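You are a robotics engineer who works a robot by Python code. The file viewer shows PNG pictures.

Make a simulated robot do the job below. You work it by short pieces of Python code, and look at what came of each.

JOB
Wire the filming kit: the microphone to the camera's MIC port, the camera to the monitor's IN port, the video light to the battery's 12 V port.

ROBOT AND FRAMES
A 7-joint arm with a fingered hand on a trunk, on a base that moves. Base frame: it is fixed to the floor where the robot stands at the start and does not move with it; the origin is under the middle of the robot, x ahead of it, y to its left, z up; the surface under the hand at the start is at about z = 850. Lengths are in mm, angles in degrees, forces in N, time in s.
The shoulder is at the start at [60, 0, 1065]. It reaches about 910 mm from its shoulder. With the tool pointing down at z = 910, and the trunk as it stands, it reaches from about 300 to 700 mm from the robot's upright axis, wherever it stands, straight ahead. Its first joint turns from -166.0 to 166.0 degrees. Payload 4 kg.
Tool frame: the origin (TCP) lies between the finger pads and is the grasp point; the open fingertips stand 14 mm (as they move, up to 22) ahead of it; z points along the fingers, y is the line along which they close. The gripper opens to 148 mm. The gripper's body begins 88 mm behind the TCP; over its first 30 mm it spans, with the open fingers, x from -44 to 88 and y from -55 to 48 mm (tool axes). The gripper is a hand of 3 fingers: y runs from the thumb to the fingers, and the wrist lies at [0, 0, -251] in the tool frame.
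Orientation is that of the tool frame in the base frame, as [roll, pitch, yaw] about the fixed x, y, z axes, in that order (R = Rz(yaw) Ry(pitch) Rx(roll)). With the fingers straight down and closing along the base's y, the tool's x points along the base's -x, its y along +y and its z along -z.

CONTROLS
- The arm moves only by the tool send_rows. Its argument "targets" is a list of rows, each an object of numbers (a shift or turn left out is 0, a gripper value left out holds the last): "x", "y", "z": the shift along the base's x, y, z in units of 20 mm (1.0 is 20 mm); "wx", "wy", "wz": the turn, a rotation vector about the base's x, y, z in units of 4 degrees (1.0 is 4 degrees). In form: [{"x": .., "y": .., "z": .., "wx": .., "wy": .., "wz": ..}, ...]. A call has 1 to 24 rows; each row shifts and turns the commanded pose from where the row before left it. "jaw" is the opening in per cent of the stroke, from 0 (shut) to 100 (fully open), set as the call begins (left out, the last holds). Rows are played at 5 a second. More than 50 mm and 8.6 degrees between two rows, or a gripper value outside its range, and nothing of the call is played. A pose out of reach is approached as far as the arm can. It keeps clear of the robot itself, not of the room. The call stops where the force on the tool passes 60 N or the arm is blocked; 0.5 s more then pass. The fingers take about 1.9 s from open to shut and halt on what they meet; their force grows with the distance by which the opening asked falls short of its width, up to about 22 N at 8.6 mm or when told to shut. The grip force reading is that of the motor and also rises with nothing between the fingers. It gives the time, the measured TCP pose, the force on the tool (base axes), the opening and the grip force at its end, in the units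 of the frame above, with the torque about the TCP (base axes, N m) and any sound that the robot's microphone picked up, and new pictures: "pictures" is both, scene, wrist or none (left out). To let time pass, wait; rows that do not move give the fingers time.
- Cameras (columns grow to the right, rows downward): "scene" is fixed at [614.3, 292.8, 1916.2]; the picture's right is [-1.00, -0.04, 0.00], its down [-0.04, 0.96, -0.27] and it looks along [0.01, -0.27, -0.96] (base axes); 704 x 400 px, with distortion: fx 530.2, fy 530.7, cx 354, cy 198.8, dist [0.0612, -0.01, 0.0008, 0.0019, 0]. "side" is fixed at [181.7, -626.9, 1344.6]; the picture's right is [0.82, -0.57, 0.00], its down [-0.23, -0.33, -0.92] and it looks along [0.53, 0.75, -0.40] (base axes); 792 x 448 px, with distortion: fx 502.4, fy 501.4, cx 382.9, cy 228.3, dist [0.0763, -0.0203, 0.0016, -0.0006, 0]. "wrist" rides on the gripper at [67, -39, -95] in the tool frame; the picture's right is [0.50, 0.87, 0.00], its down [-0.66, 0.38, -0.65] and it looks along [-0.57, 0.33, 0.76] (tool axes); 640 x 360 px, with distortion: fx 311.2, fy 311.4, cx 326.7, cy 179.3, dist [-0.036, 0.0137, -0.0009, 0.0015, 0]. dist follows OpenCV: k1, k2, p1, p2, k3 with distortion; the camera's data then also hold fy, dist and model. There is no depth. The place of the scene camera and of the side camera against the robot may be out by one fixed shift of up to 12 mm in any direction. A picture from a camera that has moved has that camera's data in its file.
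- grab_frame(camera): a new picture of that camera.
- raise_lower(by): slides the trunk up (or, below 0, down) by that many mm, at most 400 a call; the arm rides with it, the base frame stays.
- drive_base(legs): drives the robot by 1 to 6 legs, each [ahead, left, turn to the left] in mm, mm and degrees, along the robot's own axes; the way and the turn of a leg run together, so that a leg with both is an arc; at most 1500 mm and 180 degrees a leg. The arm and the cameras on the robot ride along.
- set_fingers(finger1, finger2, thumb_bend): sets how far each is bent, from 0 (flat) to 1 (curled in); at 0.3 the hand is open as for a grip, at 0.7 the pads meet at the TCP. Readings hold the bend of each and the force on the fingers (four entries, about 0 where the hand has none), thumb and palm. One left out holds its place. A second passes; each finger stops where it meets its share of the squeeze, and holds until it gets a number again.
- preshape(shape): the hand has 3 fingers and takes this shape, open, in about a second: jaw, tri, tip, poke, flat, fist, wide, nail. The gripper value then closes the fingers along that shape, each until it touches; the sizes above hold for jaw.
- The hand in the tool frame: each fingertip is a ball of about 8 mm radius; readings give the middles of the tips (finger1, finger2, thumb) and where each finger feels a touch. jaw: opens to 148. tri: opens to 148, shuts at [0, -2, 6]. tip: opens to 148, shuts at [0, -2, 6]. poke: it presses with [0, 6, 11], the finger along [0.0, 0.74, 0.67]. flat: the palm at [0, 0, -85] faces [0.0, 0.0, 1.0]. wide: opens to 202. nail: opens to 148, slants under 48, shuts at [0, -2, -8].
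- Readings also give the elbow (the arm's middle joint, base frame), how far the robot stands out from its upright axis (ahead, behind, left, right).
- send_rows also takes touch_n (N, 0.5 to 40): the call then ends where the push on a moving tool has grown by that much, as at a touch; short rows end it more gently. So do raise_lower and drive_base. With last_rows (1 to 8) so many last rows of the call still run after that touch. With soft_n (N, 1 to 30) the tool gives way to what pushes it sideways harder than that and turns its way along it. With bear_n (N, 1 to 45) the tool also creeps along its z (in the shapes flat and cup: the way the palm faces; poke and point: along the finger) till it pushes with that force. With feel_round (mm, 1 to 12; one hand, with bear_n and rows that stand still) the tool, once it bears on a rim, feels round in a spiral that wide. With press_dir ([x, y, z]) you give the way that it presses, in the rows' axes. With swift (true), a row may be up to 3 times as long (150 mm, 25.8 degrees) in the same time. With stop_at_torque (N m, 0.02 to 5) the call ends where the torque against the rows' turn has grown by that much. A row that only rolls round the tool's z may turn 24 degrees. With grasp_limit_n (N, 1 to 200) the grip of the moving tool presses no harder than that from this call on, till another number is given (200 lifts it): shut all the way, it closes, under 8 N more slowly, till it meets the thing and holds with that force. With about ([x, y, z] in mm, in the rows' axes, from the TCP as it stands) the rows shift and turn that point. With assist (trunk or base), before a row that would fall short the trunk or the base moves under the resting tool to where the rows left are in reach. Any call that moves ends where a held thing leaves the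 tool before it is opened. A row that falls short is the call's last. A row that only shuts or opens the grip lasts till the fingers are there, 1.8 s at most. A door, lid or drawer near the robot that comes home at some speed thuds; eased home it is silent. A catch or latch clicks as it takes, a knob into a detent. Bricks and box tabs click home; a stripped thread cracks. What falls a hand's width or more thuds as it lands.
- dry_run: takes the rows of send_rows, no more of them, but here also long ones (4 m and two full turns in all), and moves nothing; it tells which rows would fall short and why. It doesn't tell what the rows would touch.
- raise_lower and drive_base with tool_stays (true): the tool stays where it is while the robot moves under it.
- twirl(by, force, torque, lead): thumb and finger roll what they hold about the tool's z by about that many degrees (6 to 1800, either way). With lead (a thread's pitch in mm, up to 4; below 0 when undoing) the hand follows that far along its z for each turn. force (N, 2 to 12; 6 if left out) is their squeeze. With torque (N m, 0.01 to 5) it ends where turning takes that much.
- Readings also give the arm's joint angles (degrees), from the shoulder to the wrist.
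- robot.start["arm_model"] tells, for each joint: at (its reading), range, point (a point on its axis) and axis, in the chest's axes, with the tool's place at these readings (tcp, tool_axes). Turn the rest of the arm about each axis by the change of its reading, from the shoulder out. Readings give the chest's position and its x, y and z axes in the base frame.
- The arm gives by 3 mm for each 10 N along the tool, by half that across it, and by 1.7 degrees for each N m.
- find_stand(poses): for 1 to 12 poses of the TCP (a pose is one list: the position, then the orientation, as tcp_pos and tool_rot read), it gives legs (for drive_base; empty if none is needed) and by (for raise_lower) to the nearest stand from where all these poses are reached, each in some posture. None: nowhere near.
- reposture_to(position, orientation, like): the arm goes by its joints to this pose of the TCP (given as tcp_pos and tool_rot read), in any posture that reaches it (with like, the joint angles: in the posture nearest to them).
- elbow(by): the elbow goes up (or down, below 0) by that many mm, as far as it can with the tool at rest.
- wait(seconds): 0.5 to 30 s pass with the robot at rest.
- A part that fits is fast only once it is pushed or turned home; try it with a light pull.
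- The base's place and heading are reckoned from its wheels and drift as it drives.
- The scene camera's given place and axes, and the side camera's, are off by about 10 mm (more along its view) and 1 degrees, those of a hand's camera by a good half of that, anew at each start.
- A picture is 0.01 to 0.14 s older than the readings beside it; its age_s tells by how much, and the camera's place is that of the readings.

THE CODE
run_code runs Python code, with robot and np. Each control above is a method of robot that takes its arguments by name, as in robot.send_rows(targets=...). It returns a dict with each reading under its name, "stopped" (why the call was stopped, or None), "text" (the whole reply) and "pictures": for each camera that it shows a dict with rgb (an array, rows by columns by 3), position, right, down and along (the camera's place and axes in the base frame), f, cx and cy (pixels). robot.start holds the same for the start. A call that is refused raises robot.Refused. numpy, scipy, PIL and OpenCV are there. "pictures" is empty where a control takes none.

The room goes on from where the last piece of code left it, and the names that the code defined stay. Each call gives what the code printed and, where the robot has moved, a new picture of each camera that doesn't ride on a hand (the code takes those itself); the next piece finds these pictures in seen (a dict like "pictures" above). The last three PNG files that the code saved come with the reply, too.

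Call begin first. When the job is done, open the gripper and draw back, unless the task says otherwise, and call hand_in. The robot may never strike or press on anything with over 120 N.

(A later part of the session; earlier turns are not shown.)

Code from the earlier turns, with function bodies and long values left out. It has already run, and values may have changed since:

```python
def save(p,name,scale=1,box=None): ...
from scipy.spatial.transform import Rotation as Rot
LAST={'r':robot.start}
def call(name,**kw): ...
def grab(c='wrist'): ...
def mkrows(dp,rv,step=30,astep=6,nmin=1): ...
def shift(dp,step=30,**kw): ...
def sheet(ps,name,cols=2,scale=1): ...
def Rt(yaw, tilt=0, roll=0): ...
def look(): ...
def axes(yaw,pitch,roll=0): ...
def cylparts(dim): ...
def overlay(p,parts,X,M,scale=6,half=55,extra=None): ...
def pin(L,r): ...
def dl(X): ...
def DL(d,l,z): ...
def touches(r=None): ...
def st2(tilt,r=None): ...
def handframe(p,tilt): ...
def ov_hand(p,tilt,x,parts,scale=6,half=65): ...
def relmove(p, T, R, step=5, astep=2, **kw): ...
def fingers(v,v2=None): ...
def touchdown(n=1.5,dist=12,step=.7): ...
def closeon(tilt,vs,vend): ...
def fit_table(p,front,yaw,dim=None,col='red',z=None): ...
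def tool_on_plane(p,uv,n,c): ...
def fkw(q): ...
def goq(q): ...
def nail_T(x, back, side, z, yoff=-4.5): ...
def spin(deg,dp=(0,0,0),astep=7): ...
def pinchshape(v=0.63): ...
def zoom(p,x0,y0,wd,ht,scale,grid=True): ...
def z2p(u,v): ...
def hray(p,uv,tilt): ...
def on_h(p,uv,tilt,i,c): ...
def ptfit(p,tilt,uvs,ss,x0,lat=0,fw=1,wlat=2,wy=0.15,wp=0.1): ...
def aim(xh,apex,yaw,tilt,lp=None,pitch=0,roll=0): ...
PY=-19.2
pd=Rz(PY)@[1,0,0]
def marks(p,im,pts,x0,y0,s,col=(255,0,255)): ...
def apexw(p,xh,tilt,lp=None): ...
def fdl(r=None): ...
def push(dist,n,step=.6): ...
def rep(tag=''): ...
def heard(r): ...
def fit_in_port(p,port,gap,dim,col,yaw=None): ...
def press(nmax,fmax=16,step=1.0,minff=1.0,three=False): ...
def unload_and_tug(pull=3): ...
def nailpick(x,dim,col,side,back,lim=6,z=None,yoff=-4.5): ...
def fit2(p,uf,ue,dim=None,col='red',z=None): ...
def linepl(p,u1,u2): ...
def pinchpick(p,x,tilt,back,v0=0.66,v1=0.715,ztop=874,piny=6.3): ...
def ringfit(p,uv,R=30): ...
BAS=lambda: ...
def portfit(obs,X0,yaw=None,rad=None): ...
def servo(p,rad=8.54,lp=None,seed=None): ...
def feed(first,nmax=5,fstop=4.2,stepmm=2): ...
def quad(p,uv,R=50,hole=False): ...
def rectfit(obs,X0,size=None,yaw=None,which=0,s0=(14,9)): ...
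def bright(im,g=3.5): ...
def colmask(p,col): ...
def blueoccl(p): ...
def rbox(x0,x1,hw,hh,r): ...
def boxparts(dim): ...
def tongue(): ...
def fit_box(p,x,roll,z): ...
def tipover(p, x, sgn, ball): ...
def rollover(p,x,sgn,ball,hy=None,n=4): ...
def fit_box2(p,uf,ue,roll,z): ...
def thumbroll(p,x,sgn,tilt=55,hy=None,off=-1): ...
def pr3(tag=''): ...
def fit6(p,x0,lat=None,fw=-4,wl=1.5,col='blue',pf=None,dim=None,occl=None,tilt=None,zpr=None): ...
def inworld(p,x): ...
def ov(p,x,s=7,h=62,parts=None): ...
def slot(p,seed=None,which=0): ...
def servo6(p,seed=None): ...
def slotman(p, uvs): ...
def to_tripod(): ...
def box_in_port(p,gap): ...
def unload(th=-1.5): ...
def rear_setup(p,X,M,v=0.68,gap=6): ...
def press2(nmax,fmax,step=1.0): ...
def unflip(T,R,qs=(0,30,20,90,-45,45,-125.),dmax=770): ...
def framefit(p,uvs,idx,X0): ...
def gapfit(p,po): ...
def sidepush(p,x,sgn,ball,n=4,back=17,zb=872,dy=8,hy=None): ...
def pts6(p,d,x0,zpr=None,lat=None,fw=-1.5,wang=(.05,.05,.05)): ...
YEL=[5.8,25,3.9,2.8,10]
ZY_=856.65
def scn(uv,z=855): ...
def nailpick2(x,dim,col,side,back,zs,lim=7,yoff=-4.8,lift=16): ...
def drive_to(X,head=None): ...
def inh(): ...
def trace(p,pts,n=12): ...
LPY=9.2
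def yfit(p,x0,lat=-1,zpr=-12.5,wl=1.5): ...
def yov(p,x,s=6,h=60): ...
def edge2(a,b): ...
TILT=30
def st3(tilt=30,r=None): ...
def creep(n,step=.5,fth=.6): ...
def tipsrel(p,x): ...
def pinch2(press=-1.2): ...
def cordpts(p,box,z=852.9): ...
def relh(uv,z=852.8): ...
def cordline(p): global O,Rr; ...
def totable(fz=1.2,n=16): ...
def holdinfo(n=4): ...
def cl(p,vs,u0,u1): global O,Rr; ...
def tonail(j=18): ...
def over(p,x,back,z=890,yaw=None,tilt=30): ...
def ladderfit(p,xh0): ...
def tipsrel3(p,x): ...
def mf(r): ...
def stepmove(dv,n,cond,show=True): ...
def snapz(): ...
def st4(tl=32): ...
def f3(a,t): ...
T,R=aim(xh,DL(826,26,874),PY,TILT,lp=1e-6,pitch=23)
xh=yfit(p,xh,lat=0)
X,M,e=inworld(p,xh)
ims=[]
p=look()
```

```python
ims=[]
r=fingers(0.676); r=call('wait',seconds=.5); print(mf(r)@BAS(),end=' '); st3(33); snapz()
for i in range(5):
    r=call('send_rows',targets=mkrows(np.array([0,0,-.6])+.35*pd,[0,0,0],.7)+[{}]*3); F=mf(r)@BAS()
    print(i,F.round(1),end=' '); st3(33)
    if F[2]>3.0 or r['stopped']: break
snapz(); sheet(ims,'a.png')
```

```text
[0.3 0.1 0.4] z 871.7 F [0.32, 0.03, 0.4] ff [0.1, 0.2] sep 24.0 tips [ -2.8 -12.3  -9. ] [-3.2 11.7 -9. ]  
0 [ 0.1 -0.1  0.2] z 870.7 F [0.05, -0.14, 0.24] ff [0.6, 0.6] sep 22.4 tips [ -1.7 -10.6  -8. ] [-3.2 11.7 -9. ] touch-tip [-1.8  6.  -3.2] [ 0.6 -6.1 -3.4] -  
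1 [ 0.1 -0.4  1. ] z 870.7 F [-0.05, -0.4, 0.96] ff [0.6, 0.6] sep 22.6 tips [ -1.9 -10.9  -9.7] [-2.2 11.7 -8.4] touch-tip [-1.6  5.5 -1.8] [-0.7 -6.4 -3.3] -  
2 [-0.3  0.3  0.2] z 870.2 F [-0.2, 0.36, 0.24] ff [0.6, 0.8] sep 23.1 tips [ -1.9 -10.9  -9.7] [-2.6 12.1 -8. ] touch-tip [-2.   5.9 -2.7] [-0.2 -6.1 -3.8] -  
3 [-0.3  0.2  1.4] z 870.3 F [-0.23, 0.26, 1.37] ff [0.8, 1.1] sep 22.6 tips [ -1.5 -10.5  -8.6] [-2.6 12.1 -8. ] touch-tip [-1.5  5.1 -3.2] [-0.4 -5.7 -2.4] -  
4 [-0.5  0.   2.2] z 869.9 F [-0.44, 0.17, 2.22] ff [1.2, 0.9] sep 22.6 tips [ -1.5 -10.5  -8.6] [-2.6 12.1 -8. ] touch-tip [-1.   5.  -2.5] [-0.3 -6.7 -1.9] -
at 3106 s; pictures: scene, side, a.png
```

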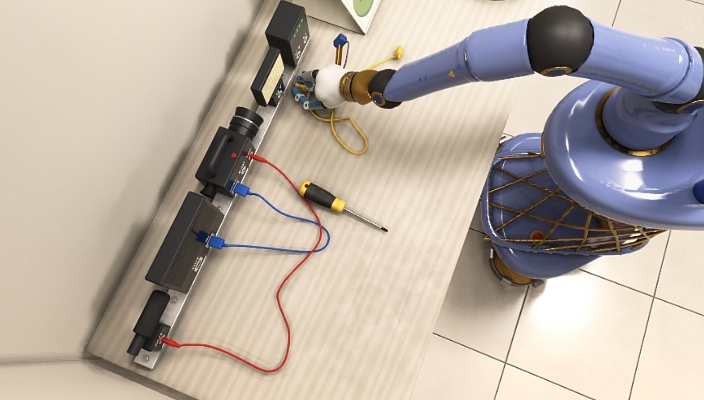

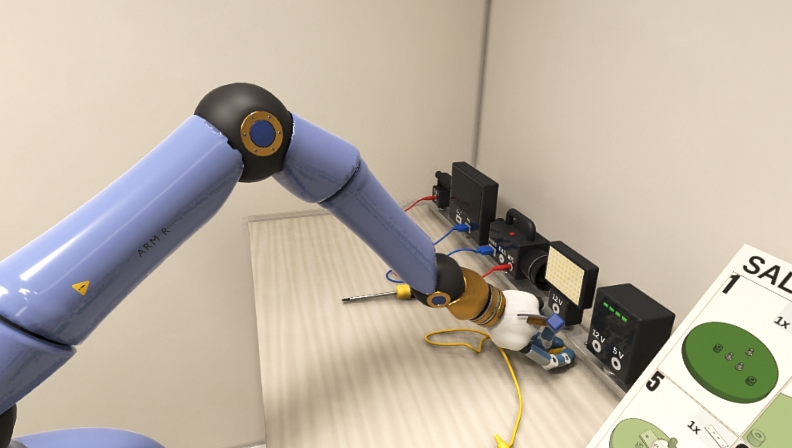

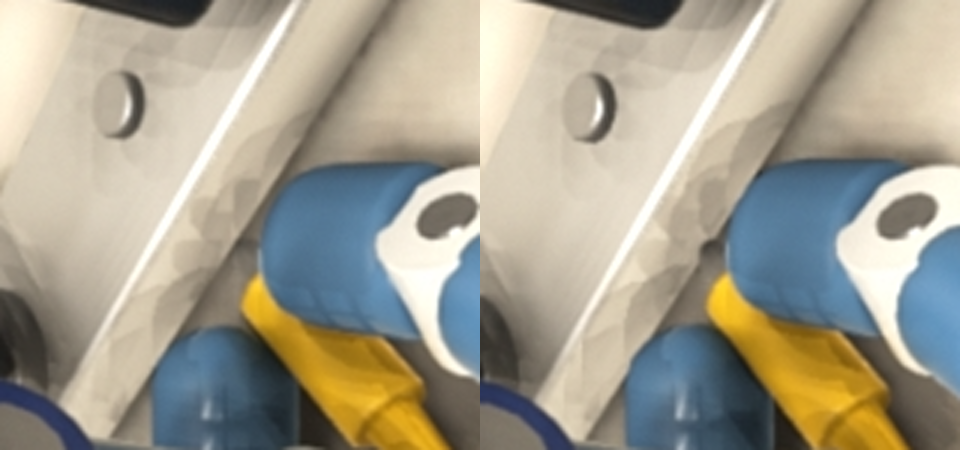

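```python
r=fingers(0.655); r=shift(np.array([0,0,14.])-10*pd,step=4); r=call('wait',seconds=.5)
def sepnow(r):
    tp=np.array(r['fingertips']); return round(float(np.linalg.norm(tp[0]-tp[1])),1)
def tipedge():
    g=grab()['rgb'].astype(float); b=(g[...,2]-g[...,0]); row=b[130:140,315:375].mean(0); col=b[150:200,325:333].mean(1)
    def cr(v):
        th=(np.percentile(v,85)+np.percentile(v,10))/2; i=np.argmax(v>th); return i-1+(th-v[i-1])/(v[i]-v[i-1])
    return round(315+cr(row),1),round(150+cr(col),1)
for v in [0.664,0.680,0.676,0.680,0.684,0.672,0.682,0.664]:
    t0_=LAST['r']['time']; r=fingers(v); a=(round(r['time']-t0_,2),sepnow(r),tipedge()); r=call('wait',seconds=1); print(v,a,sepnow(r),tipedge())
save(look(),'a.png',1.5)
```

```text
0.664 (1.0, 26.1, (np.float64(346.3), np.float64(171.8))) 26.1 (np.float64(346.3), np.float64(171.8))
0.68 (1.1, 19.5, (np.float64(337.3), np.float64(165.6))) 19.5 (np.float64(337.3), np.float64(165.6))
0.676 (1.0, 24.7, (np.float64(341.2), np.float64(168.5))) 24.7 (np.float64(341.1), np.float64(168.5))
0.68 (1.1, 19.7, (np.float64(337.3), np.float64(164.7))) 19.7 (np.float64(337.3), np.float64(164.8))
0.684 (1.0, 19.7, (np.float64(337.3), np.float64(164.7))) 19.7 (np.float64(337.3), np.float64(164.8))
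0.672 (1.0, 25.3, (np.float64(341.2), np.float64(168.7))) 25.3 (np.float64(341.1), np.float64(168.7))
0.682 (1.2, 20.3, (np.float64(337.3), np.float64(164.7))) 20.3 (np.float64(337.3), np.float64(164.7))
0.664 (0.9, 26.2, (np.float64(344.4), np.float64(171.2))) 26.2 (np.float64(344.4), np.float64(171.1))
at 3126 s; pictures: scene, side, a.png
```

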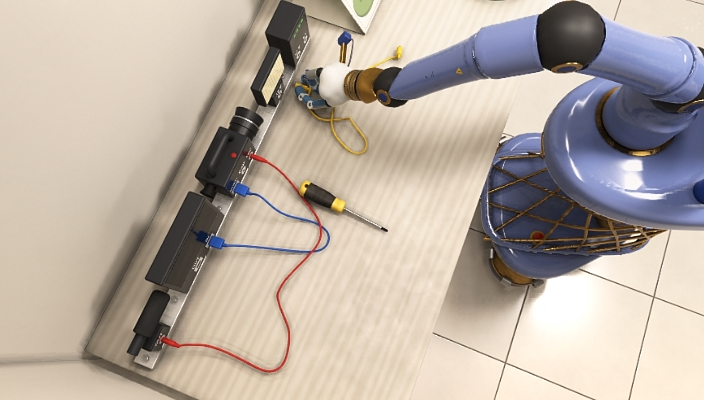

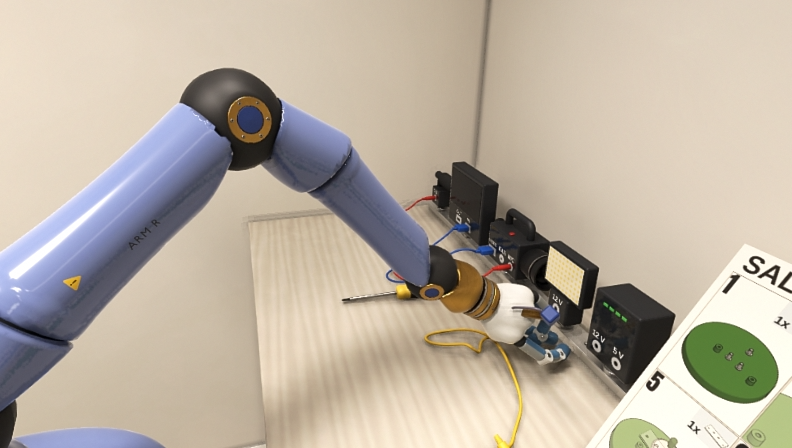

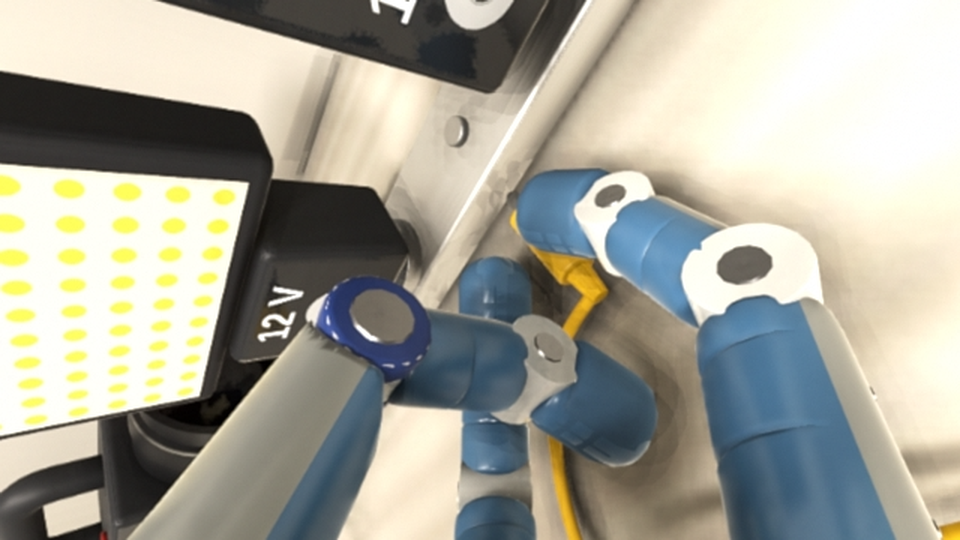

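```python
for v in [0.668,0.671,0.674,0.677,0.679,0.681,0.686,0.69]:
    r=fingers(0.655); r=fingers(0.664); r=fingers(v); print('close',v,sepnow(r),[float(a) for a in tipedge()],r['bend'][:2])
for v in [0.682,0.680,0.679,0.678,0.676,0.672,0.668]:
    r=fingers(0.664); r=fingers(0.684); a=[float(a) for a in tipedge()]; r=fingers(v); print('open',a,v,sepnow(r),[float(a) for a in tipedge()],r['bend'][:2])
r=fingers(0.655)
```

```text
close 0.668 27.3 [346.2, 171.1] [0.66, 0.66]
close 0.671 24.5 [341.3, 169.0] [0.67, 0.67]
close 0.674 23.4 [341.3, 168.8] [0.67, 0.67]
close 0.677 22.1 [340.1, 169.1] [0.67, 0.67]
close 0.679 23.8 [341.1, 169.3] [0.67, 0.67]
close 0.681 20.8 [337.3, 165.5] [0.68, 0.68]
close 0.686 21.0 [337.4, 165.8] [0.68, 0.68]
close 0.69 17.4 [335.3, 161.8] [0.69, 0.69]
open [338.0, 165.3] 0.682 20.2 [338.0, 165.3] [0.68, 0.68]
open [338.0, 165.4] 0.68 20.7 [338.0, 165.3] [0.68, 0.68]
open [338.0, 165.3] 0.679 24.6 [342.1, 168.5] [0.67, 0.67]
open [338.2, 164.9] 0.678 24.3 [340.5, 168.7] [0.67, 0.67]
open [337.7, 164.6] 0.676 23.2 [340.4, 168.5] [0.67, 0.67]
open [337.6, 164.7] 0.672 23.9 [340.3, 168.3] [0.67, 0.67]
open [337.6, 165.0] 0.668 26.2 [344.9, 171.4] [0.66, 0.66]
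at 3175 s; pictures: scene, side
```

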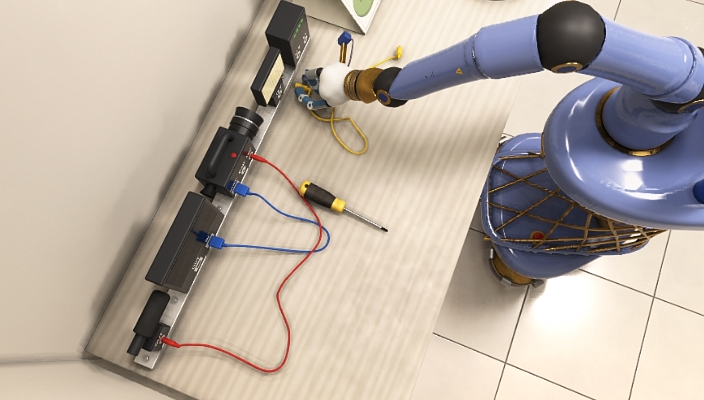

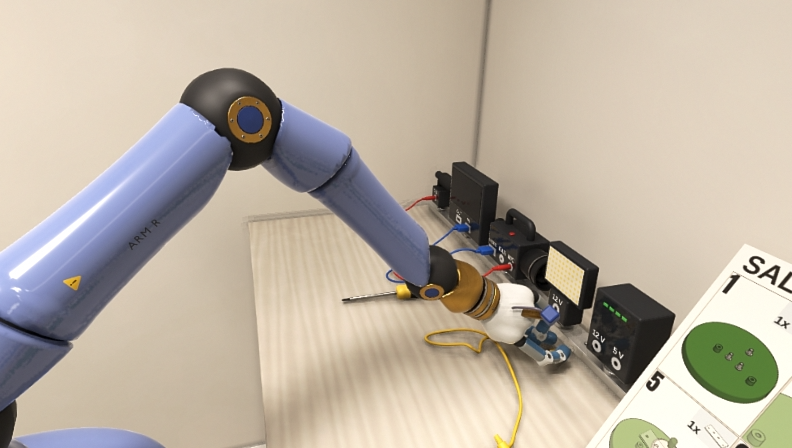

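```python
r=fingers(0.664); p=look(); x=fit_table(p,DL(823,24,ZY_),PY,YEL,'yellow',ZY_); print(x,dl(x[:3]),x[3]-PY); ima=overlay(p,cylparts(YEL)+pin(LPY,2.75),x[:3],axes(*x[3:5]),4,60)
p,x=over(p,x,16,880,tilt=33); sheet([ima,overlay(p,cylparts(YEL)+pin(LPY,2.75),x[:3],axes(*x[3:5]),4,60)],'b.png'); save(p,'a.png',1.5)
```

```text
[ 787.  -248.9  856.7  -16.3    0.3] [825.   28.1 856.7] 2.8653024068680075
plug [ 785.5 -250.8  856.7  -17.1    0. ] [824.2  25.8 856.7] tips [[-16.4, -11.5, 11.7], [-16.7, 14.4, 11.9]]
at 3179 s; pictures: scene, side, b.png, a.png
```

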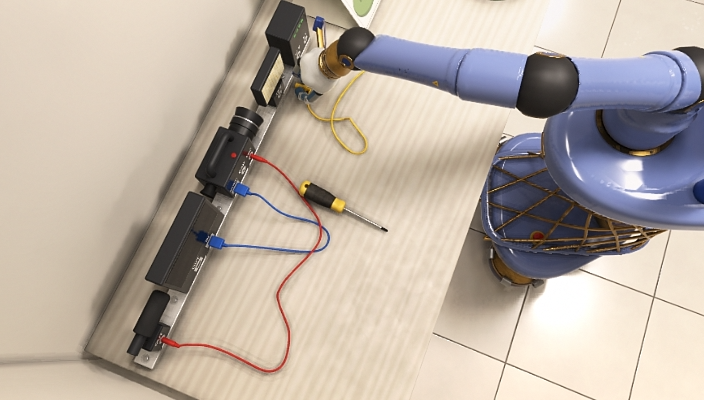

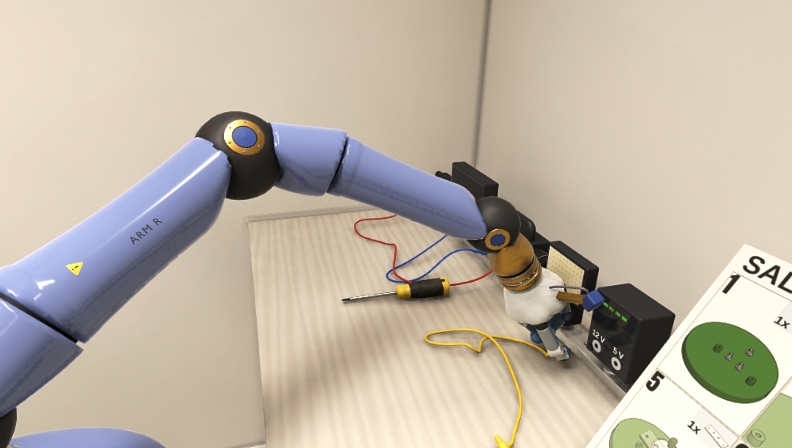

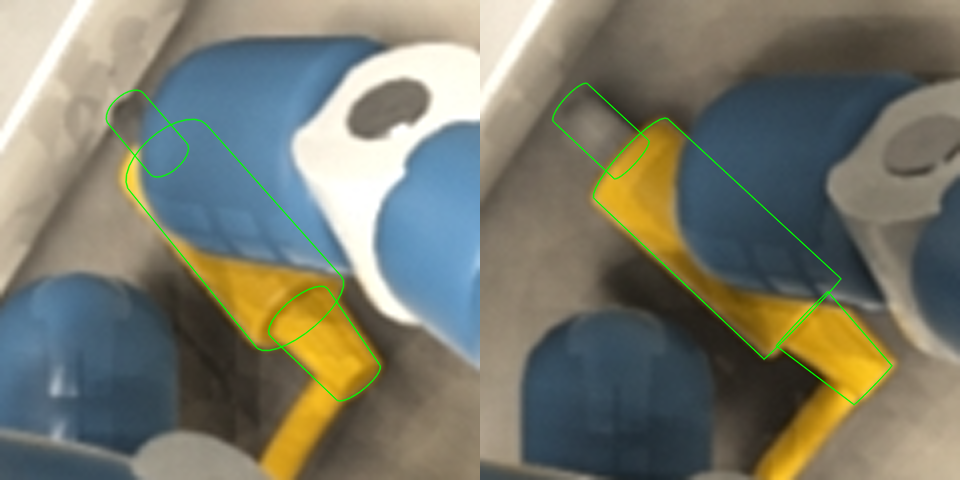

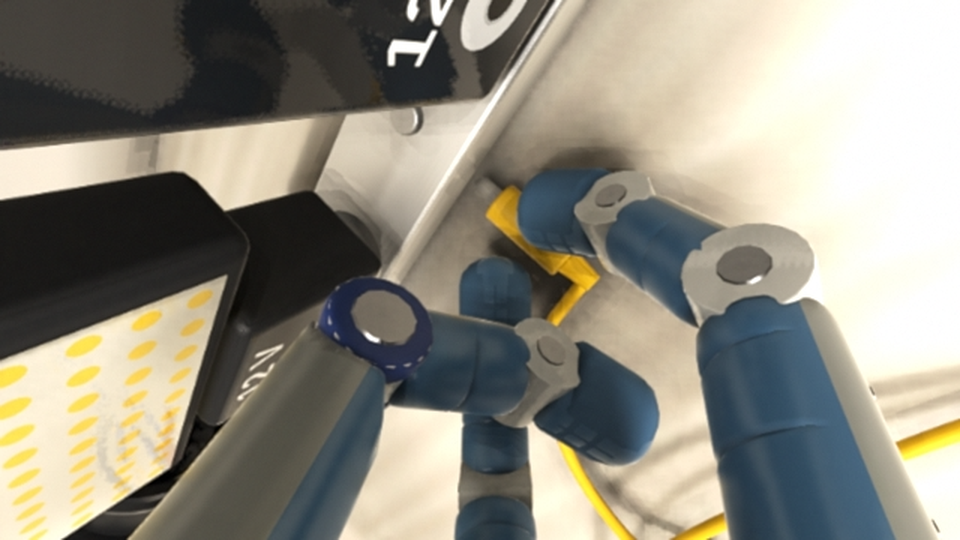

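```python
def flatpinch(p,x,b=15):
    t,_=tipsrel(p,x); m=t.mean(0); r=shift(axes(x[3],0)@np.array([-b-m[0],-m[1],-(m[2]-5.0)]),step=2); r=totable(.4); st3(33)
    p=look(); x=fit_table(p,x,x[3],YEL,'yellow',ZY_); print(x,dl(x[:3])); print(tipsrel(p,x)[0].round(1).tolist())
    snapz(); r=fingers(0.682); st3(33); snapz()
    r=call('send_rows',targets=mkrows(np.array([0,0,9.])-3*axes(x[3],0)[:,0],[0,0,0],2)+[{}]*2); st3(33); snapz()
    return min(r['finger forces'][:2])>2 and not r['stopped']
ims=[]; ok=flatpinch(p,x,15); sheet(ims,'a.png',3)
if ok:
    p=look(); xh=yfit(p,np.array([14,0,-13.,0,-3]),lat=0,zpr=-13); print('xh',xh)
    R=Rt(PY,56.5); T=DL(833,26,873.5)-R@Rt(0,TILT).T@xh[:3]
    r=relmove(p,T-8*pd+[0,0,1],R,step=4,astep=2.5); p=look(); r=relmove(p,T,R,step=2.5); r=call('wait',seconds=.5); st3(33)
    p=look(); xh=yfit(p,xh,lat=0,zpr=-13); X,M,e=inworld(p,xh); print(xh,dl(X),e,dl(p['tcpc'])); save(yov(p,xh,6),'b.png')
```

```text
z 868.3 F [0.17, -0.16, 1.5] ff [1.1, 1.1] sep 26.3 tips [ -4.3 -13.2  -9.3] [-2.9 13.1 -8.7] touch-tip [ 2.3  4.4 -8.2] [ 0.5 -3.5 -9.2] -  
z 868.3 F [0.17, -0.16, 1.5] ff [1.1, 1.1] sep 26.3 tips [ -3.8 -13.2  -9.5] [-2.5 13.1 -8.9] touch-tip [ 2.7  4.4 -8. ] [ 1.  -3.5 -9.1] -  
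[ 784.7 -251.2  856.6  -16.4   -0.4] [823.5  25.1 856.6]
[[-14.9, -11.5, 1.1], [-13.6, 14.9, 1.7]]
z 868.7 F [-0.76, 0.07, 2.44] ff [6.1, 5.7] sep 22.3 tips [  1.1 -11.3  -8.6] [ 1.6 11.  -8.6] touch-tip [ 0.2  5.6 -2. ] [-0.8 -4.7 -1.3] -  
z 876.7 F [0.05, -0.27, -0.45] ff [5.2, 5.2] sep 22.1 tips [  0.7 -11.1  -9.5] [ 0.  11.  -9.4] touch-tip [-0.9  6.3 -1.4] [ 0.4 -4.7 -1.4] -  
xh [ 13.9  -0.5 -14.8   1.1  -6.2   0. ]
z 880.8 F [0.37, -0.23, -0.01] ff [4.9, 5.0] sep 21.0 tips [ -0.1 -10.   -9.2] [ 0.  11.  -9.4] touch-tip [ 0.4  4.9 -3.1] [-0.1 -6.  -1.7] -  
[ 13.1  -1.3 -13.6   1.8  -7.4   0. ] [833.3  24.5 874.9] [-17.   18.9  -1. ] [815.5  25.7 881.2]
at 3193 s; pictures: scene, side, a.png, b.png
```

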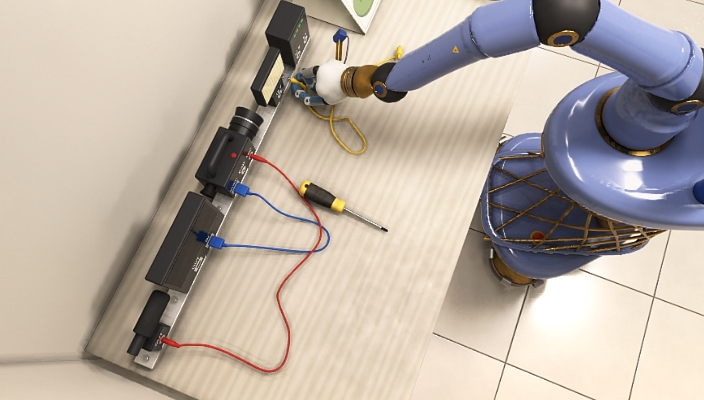

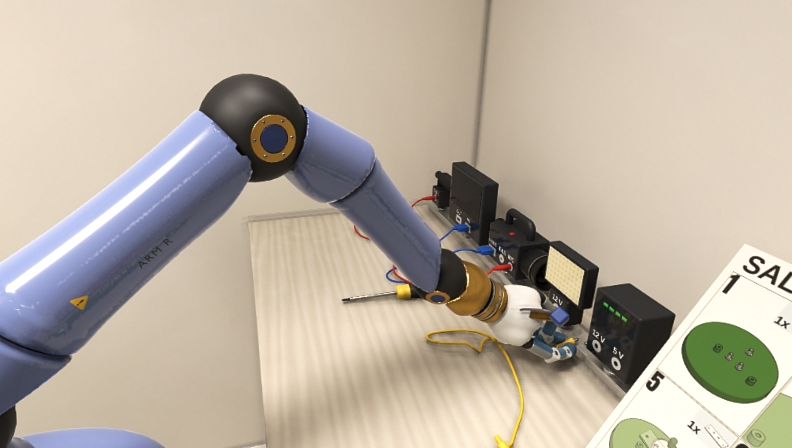

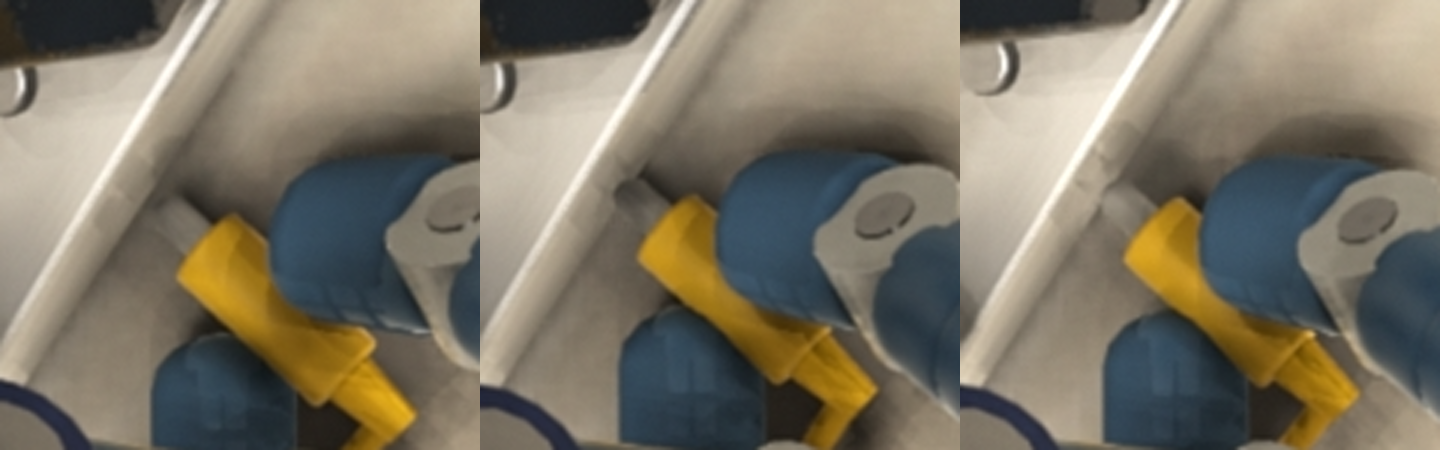

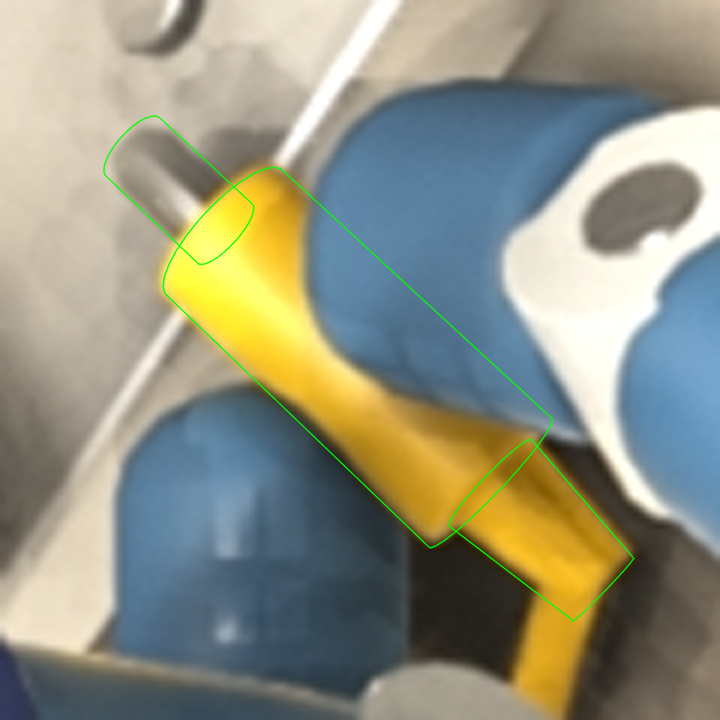

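```python
ims=[]; r=shift([0,0,-4],step=1.5)
for i in range(10):
    r=call('send_rows',targets=mkrows([0,0,-.9],[0,0,0],.9)+[{}]*3); F=mf(r)@BAS()
    if F[2]>.6 or r['stopped']: break
print(i,F.round(1),end=' '); st3(33); snapz()
for i in range(8):
    r=call('send_rows',targets=mkrows(np.array([0,0,-.7])+.3*pd,[0,0,0],.8)+[{}]*3); F=mf(r)@BAS()
    print(i,F.round(1),end=' '); st3(33)
    if F[2]>4.6 or r['stopped']: break
snapz(); p=look(); print(dl(p['tcpc'])); sheet(ims,'a.png')
```

```text
3 [0.4 0.4 1.8] z 874.1 F [0.54, 0.23, 1.75] ff [5.3, 5.5] sep 21.0 tips [ -0.1 -10.   -9.2] [ 0.  11.  -9.4] touch-tip [ 0.9  5.2 -1.7] [ 0.1 -5.2 -1.6] -  
0 [-1.  -0.2  2.8] z 873.7 F [-1.01, 0.14, 2.77] ff [6.1, 5.6] sep 22.4 tips [  1.7 -11.3  -8.5] [ 0.  11.  -9.4] touch-tip [-1.1  6.5 -2.3] [-0.1 -5.3 -0.9] -  
1 [-2.1 -0.6  4. ] z 872.8 F [-2.2, 0.08, 3.98] ff [6.7, 5.9] sep 22.6 tips [  1.7 -11.3  -8.5] [ 0.5 11.3 -7.8] touch-tip [-0.8  6.1 -1. ] [-0.1 -4.7 -2.2] -  
2 [-1.9  0.   3.6] z 872.8 F [-1.81, 0.65, 3.64] ff [6.3, 6.4] sep 22.6 tips [  1.7 -11.3  -8.5] [ 0.5 11.3 -7.8] touch-tip [-0.4  6.7 -1.8] [-0.5 -4.9 -1.9] -  
3 [-2.7  0.6  4.6] z 872.4 F [-2.35, 1.42, 4.64] ff [6.4, 7.0] sep 21.7 tips [  0.5 -10.4  -7.4] [ 0.5 11.3 -7.8] touch-tip [ 0.4  5.2 -3.1] [ 0.5 -5.2 -1.8] -  
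[814.4  26.  872.3]
at 3202 s; pictures: scene, side, a.png
```

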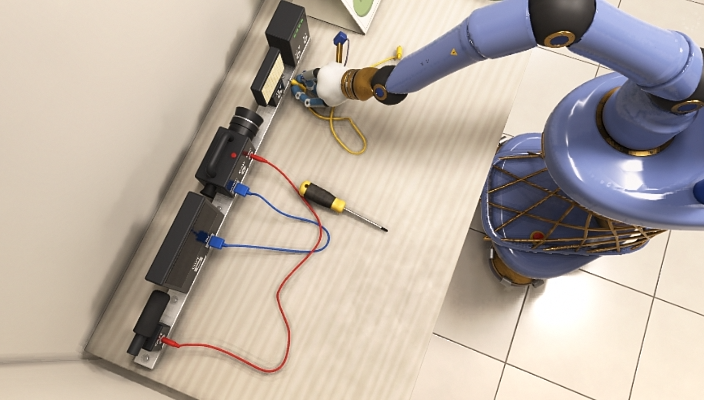

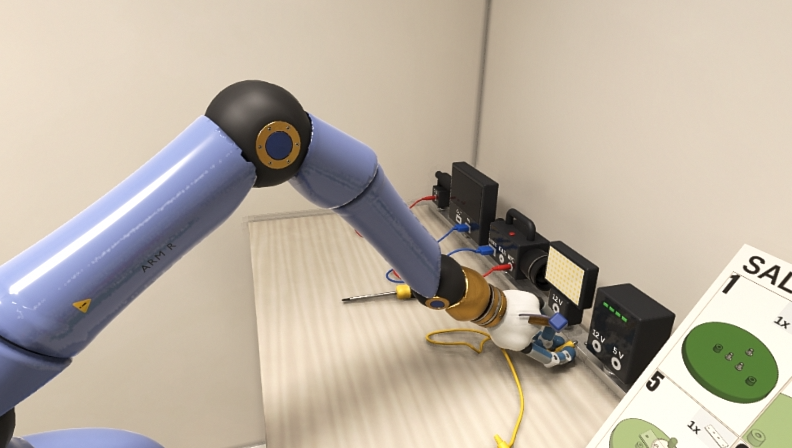

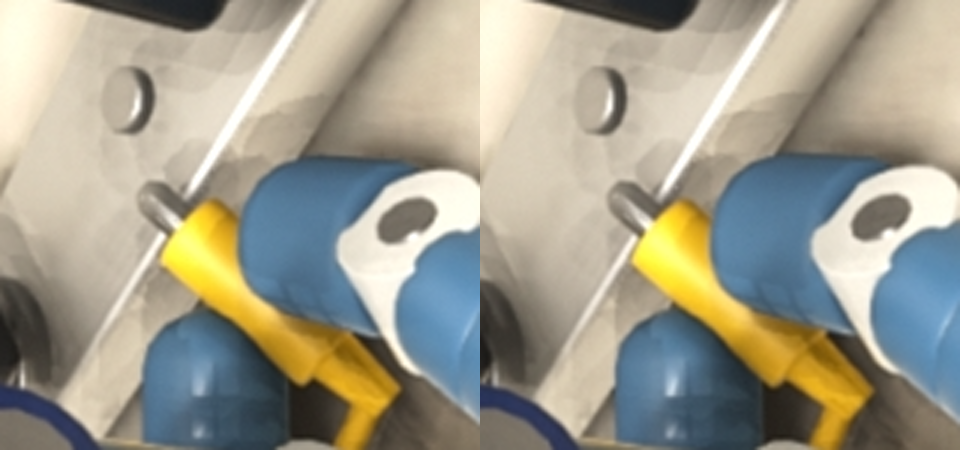

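```python
ims=[]; r=call('send_rows',targets=mkrows(np.array([0,0,-.5])+.15*pd,[0,0,0],.8)+[{}]*2); print((mf(r)@BAS()).round(1))
r=fingers(0.672); print((mf(r)@BAS()).round(1),end=' '); st3(33); snapz(); r=call('wait',seconds=.5); print((mf(r)@BAS()).round(1),end=' '); st3(33); snapz(); sheet(ims,'a.png')
```

```text
[-2.5 -0.2  4.8]
[-0.3  0.   2.6] z 869.0 F [-0.28, 0.11, 2.63] ff [2.4, 2.3] sep 25.2 tips [  1.1 -12.   -7.3] [-0.2 13.2 -7.9] touch-tip [ 1.   6.1 -0.7] [-0.8 -6.3 -1.3] -  
[-1.   0.   0.7] z 869.5 F [-0.91, 0.34, 0.7] ff [3.2, 3.1] sep 22.8 tips [ 1.  -8.4 -9. ] [-3.1 14.  -9.5] touch-tip [-0.4  4.8 -0.4] [ 0.5 -5.7 -1.7] -
at 3205 s; pictures: scene, side, a.png
```

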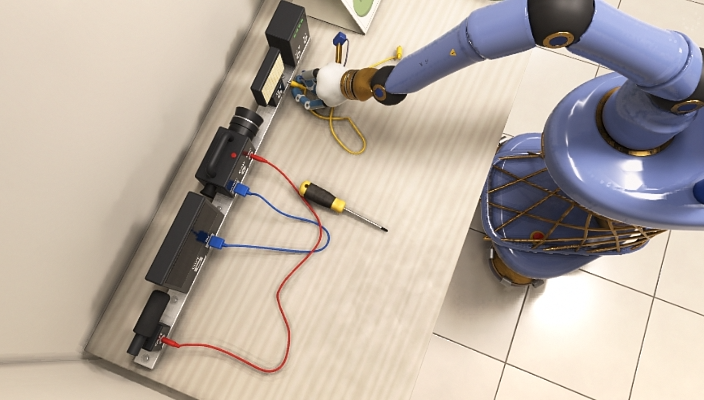

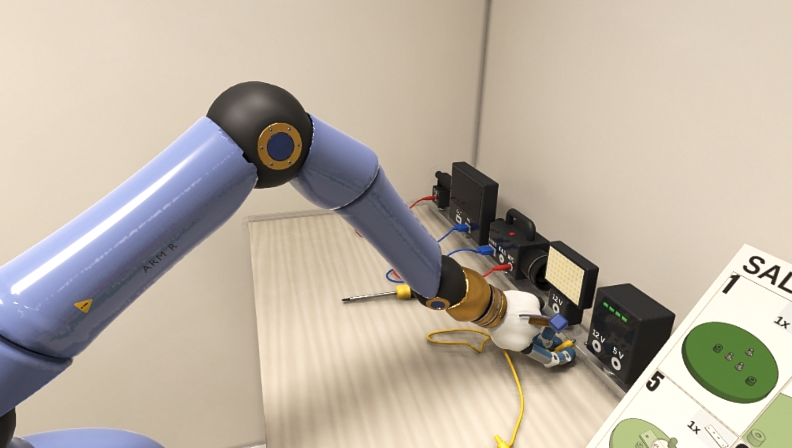

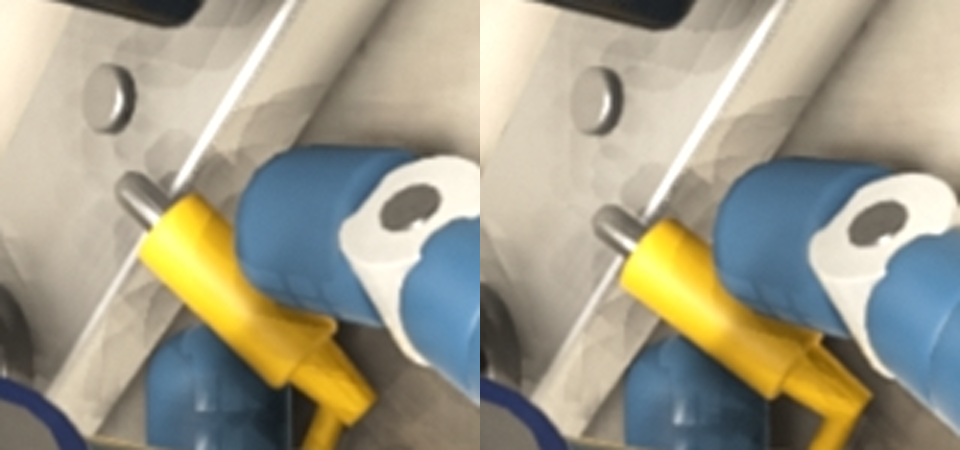

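```python
ims=[]; snapz(); r=call('wait',seconds=.5); print((mf(r)@BAS()).round(1),end=' '); st3(33); print(r['bend']); snapz()
r=call('send_rows',targets=mkrows(np.array([0,0,-.7])+.2*pd,[0,0,0],.8)+[{}]*2); print((mf(r)@BAS()).round(1),end=' '); st3(33); snapz(); sheet(ims,'a.png',3)
```

```text
[-0.4 -0.3  2.2] z 869.3 F [-0.44, -0.13, 2.19] ff [3.3, 4.0] sep 24.2 tips [ 1.2 -8.5 -7.2] [ -4.8  14.7 -10.5] touch-tip [-0.9  5.6 -1.9] [ 0.6 -4.1 -1.4] -  
[0.69, 0.65, 1.0]
[-1.   0.4  3.4] z 869.2 F [-0.83, 0.76, 3.4] ff [3.5, 5.0] sep 23.7 tips [ 1.4 -7.9 -7.1] [ -4.8  14.7 -10.5] touch-tip [-1.2  5.1 -2.1] [ 0.9 -3.5 -2.7] -
at 3206 s; pictures: scene, side, a.png
```

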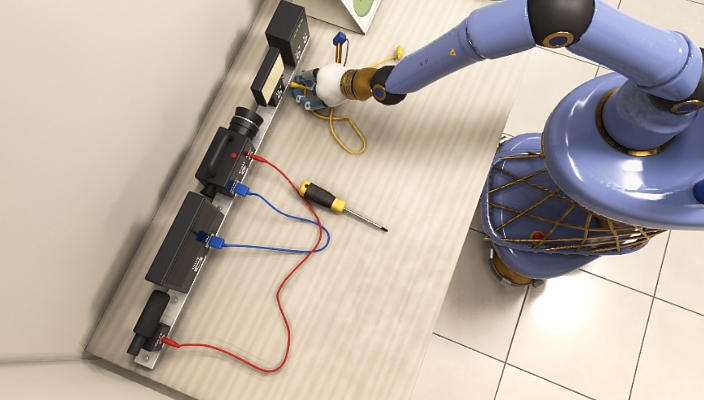

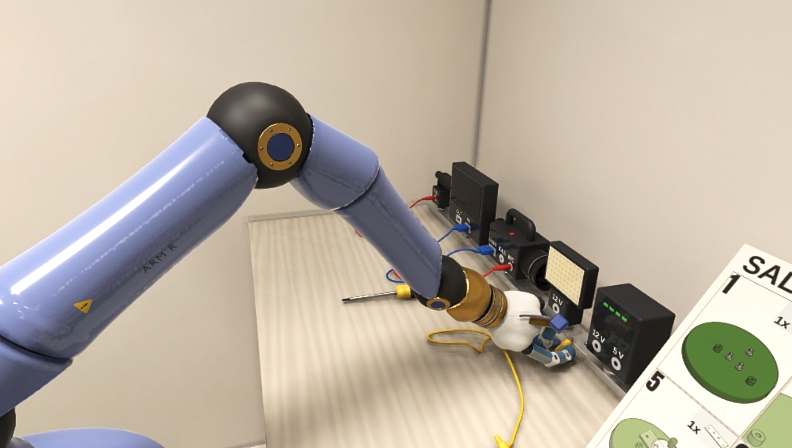

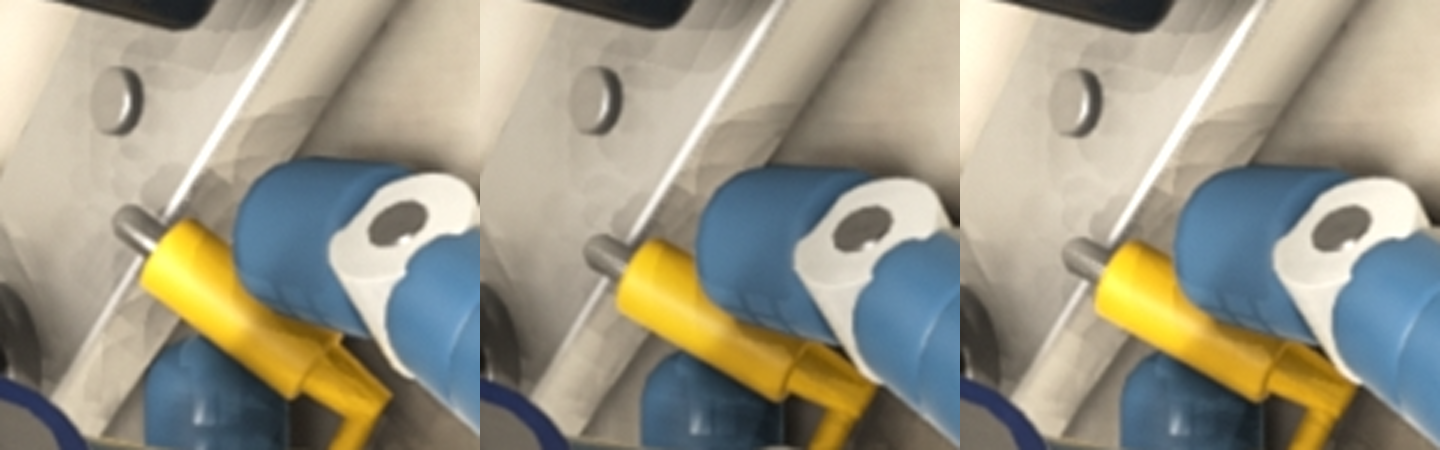

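```python
ims=[]; r=fingers(0.682); print((mf(r)@BAS()).round(1),r['bend'],end=' '); st3(33); snapz()
for k in range(2):
    r=call('wait',seconds=.5); print((mf(r)@BAS()).round(1),r['bend'],end=' '); st3(33); snapz()
sheet(ims,'a.png',3)
```

```text
[-0.6  0.1  1.6] [0.67, 0.66, 1.0] z 869.0 F [-0.49, 0.31, 1.59] ff [2.3, 2.2] sep 24.0 tips [  1.4 -11.1  -8.5] [-2.9 12.5 -8.8] touch-tip [-1.9  5.2  0.5] [ 2.4 -6.1  0.7] -  
[0.3 0.2 3.2] [0.7, 0.66, 1.0] z 869.6 F [0.37, 0.13, 3.18] ff [3.4, 6.4] sep 24.9 tips [  5.  -10.6  -4.7] [ -4.1  11.8 -10.6] touch-tip [-3.4  5.6 -1.5] [ 0.3 -1.1 -4. ] -  
[-1.3  0.   0.5] [0.7, 0.66, 1.0] z 868.1 F [-1.23, 0.44, 0.5] ff [5.0, 6.4] sep 25.3 tips [  6.2 -10.5  -3.3] [-1.6 12.8 -9.5] touch-tip [-2.5  5.8 -2.7] [ 3.1 -6.1  1.5] -
at 3208 s; pictures: scene, side, a.png
```

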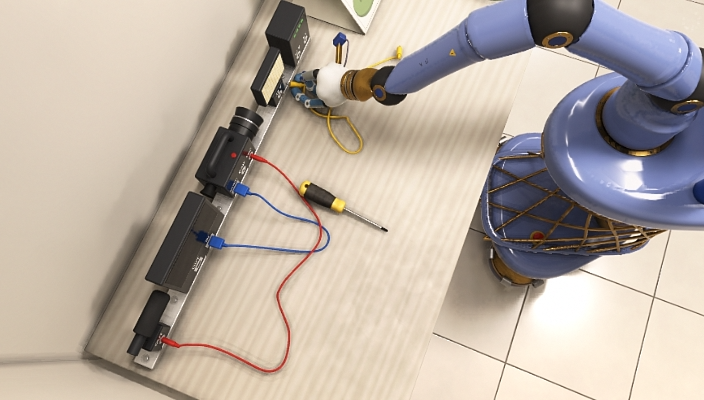

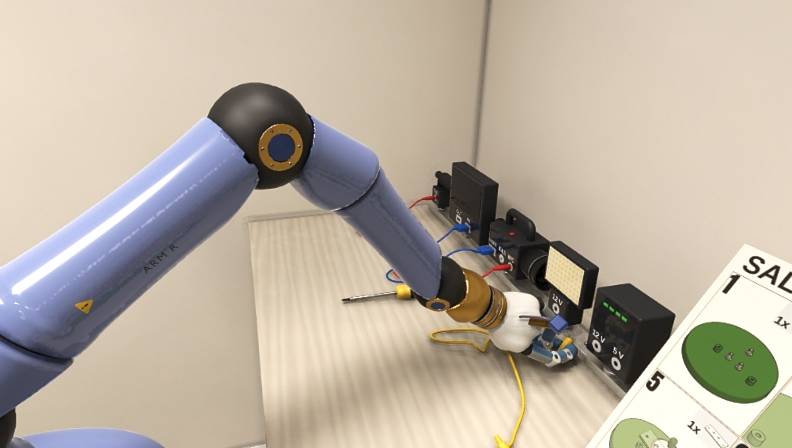

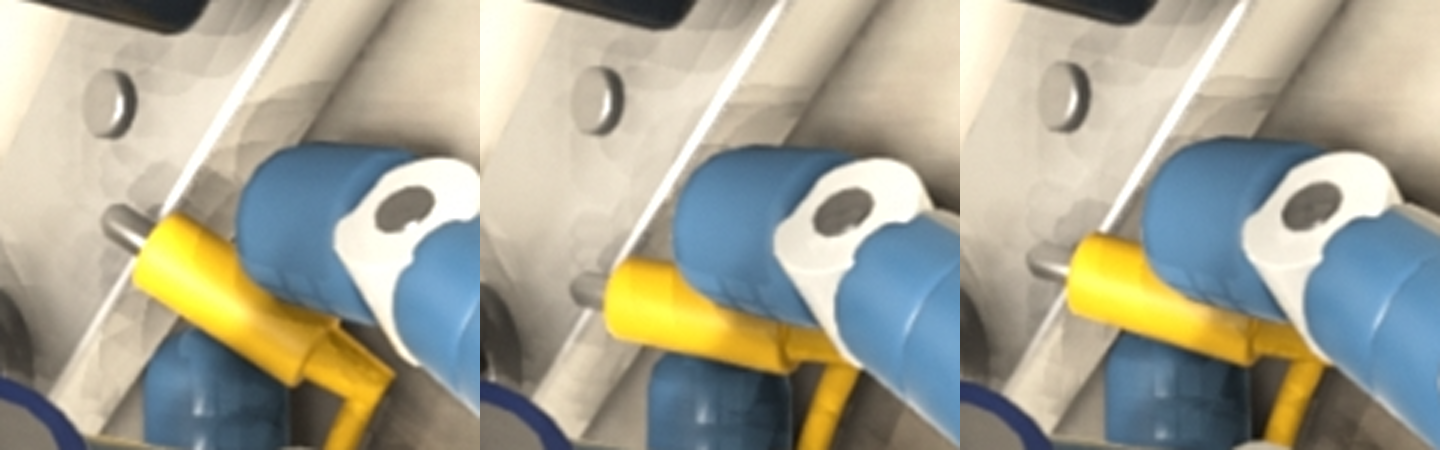

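```python
ims=[]
for k in range(3):
    r=call('send_rows',targets=mkrows(np.array([0,0,2.])-.7*pd,[0,0,0],1.1)+[{}]); print((mf(r)@BAS()).round(1),r['bend'],end=' '); st3(33); snapz()
    if r['stopped']: break
for k in range(3):
    r=call('wait',seconds=.5); print((mf(r)@BAS()).round(1),r['bend'],end=' '); st3(33); snapz()
sheet(ims,'a.png',3)
```

```text
[ 1.1 -0.1  0.4] [0.7, 0.66, 1.0] z 870.6 F [1.0, -0.5, 0.4] ff [3.7, 3.7] sep 26.0 tips [  6.2 -10.5  -3.3] [-2.  13.4 -9.5] touch-tip [-2.3  7.  -2.8] [ 4.5 -6.6  0.8] -  
[0.  0.2 0.5] [0.7, 0.66, 1.0] z 873.0 F [0.1, 0.2, 0.5] ff [3.7, 3.6] sep 26.0 tips [  6.2 -10.5  -3.3] [-2.  13.4 -9.5] touch-tip [-2.6  6.6 -3.1] [ 4.2 -7.1  1.5] -  
[-0.2 -0.2 -0.9] [0.7, 0.66, 1.0] z 875.7 F [-0.2, -0.1, -0.9] ff [3.7, 3.6] sep 26.0 tips [  6.2 -10.5  -3.3] [-2.  13.4 -9.5] touch-tip [-2.8  6.  -2.8] [ 4.3 -6.2  2. ] -  
[-0.1 -0.4 -0.3] [0.7, 0.66, 1.0] z 875.7 F [-0.2, -0.32, -0.29] ff [3.7, 3.7] sep 26.0 tips [  6.2 -10.5  -3.3] [-2.  13.4 -9.5] touch-tip [-3.   6.3 -2.5] [ 4.  -6.1  1.3] -  
[-0.4 -0.  -0.2] [0.7, 0.66, 1.0] z 875.7 F [-0.42, 0.12, -0.23] ff [3.7, 3.7] sep 26.0 tips [  6.2 -10.5  -3.3] [-2.  13.4 -9.5] touch-tip [-2.4  6.4 -2.7] [ 4.  -6.8  1. ] -  
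[-0.6  0.  -0.6] [0.7, 0.66, 1.0] z 875.7 F [-0.52, 0.22, -0.63] ff [3.7, 3.7] sep 26.0 tips [  6.2 -10.5  -3.3] [-2.  13.4 -9.5] touch-tip [-3.1  6.1 -2.4] [ 4.  -7.   1.3] -
at 3212 s; pictures: scene, side, a.png
```

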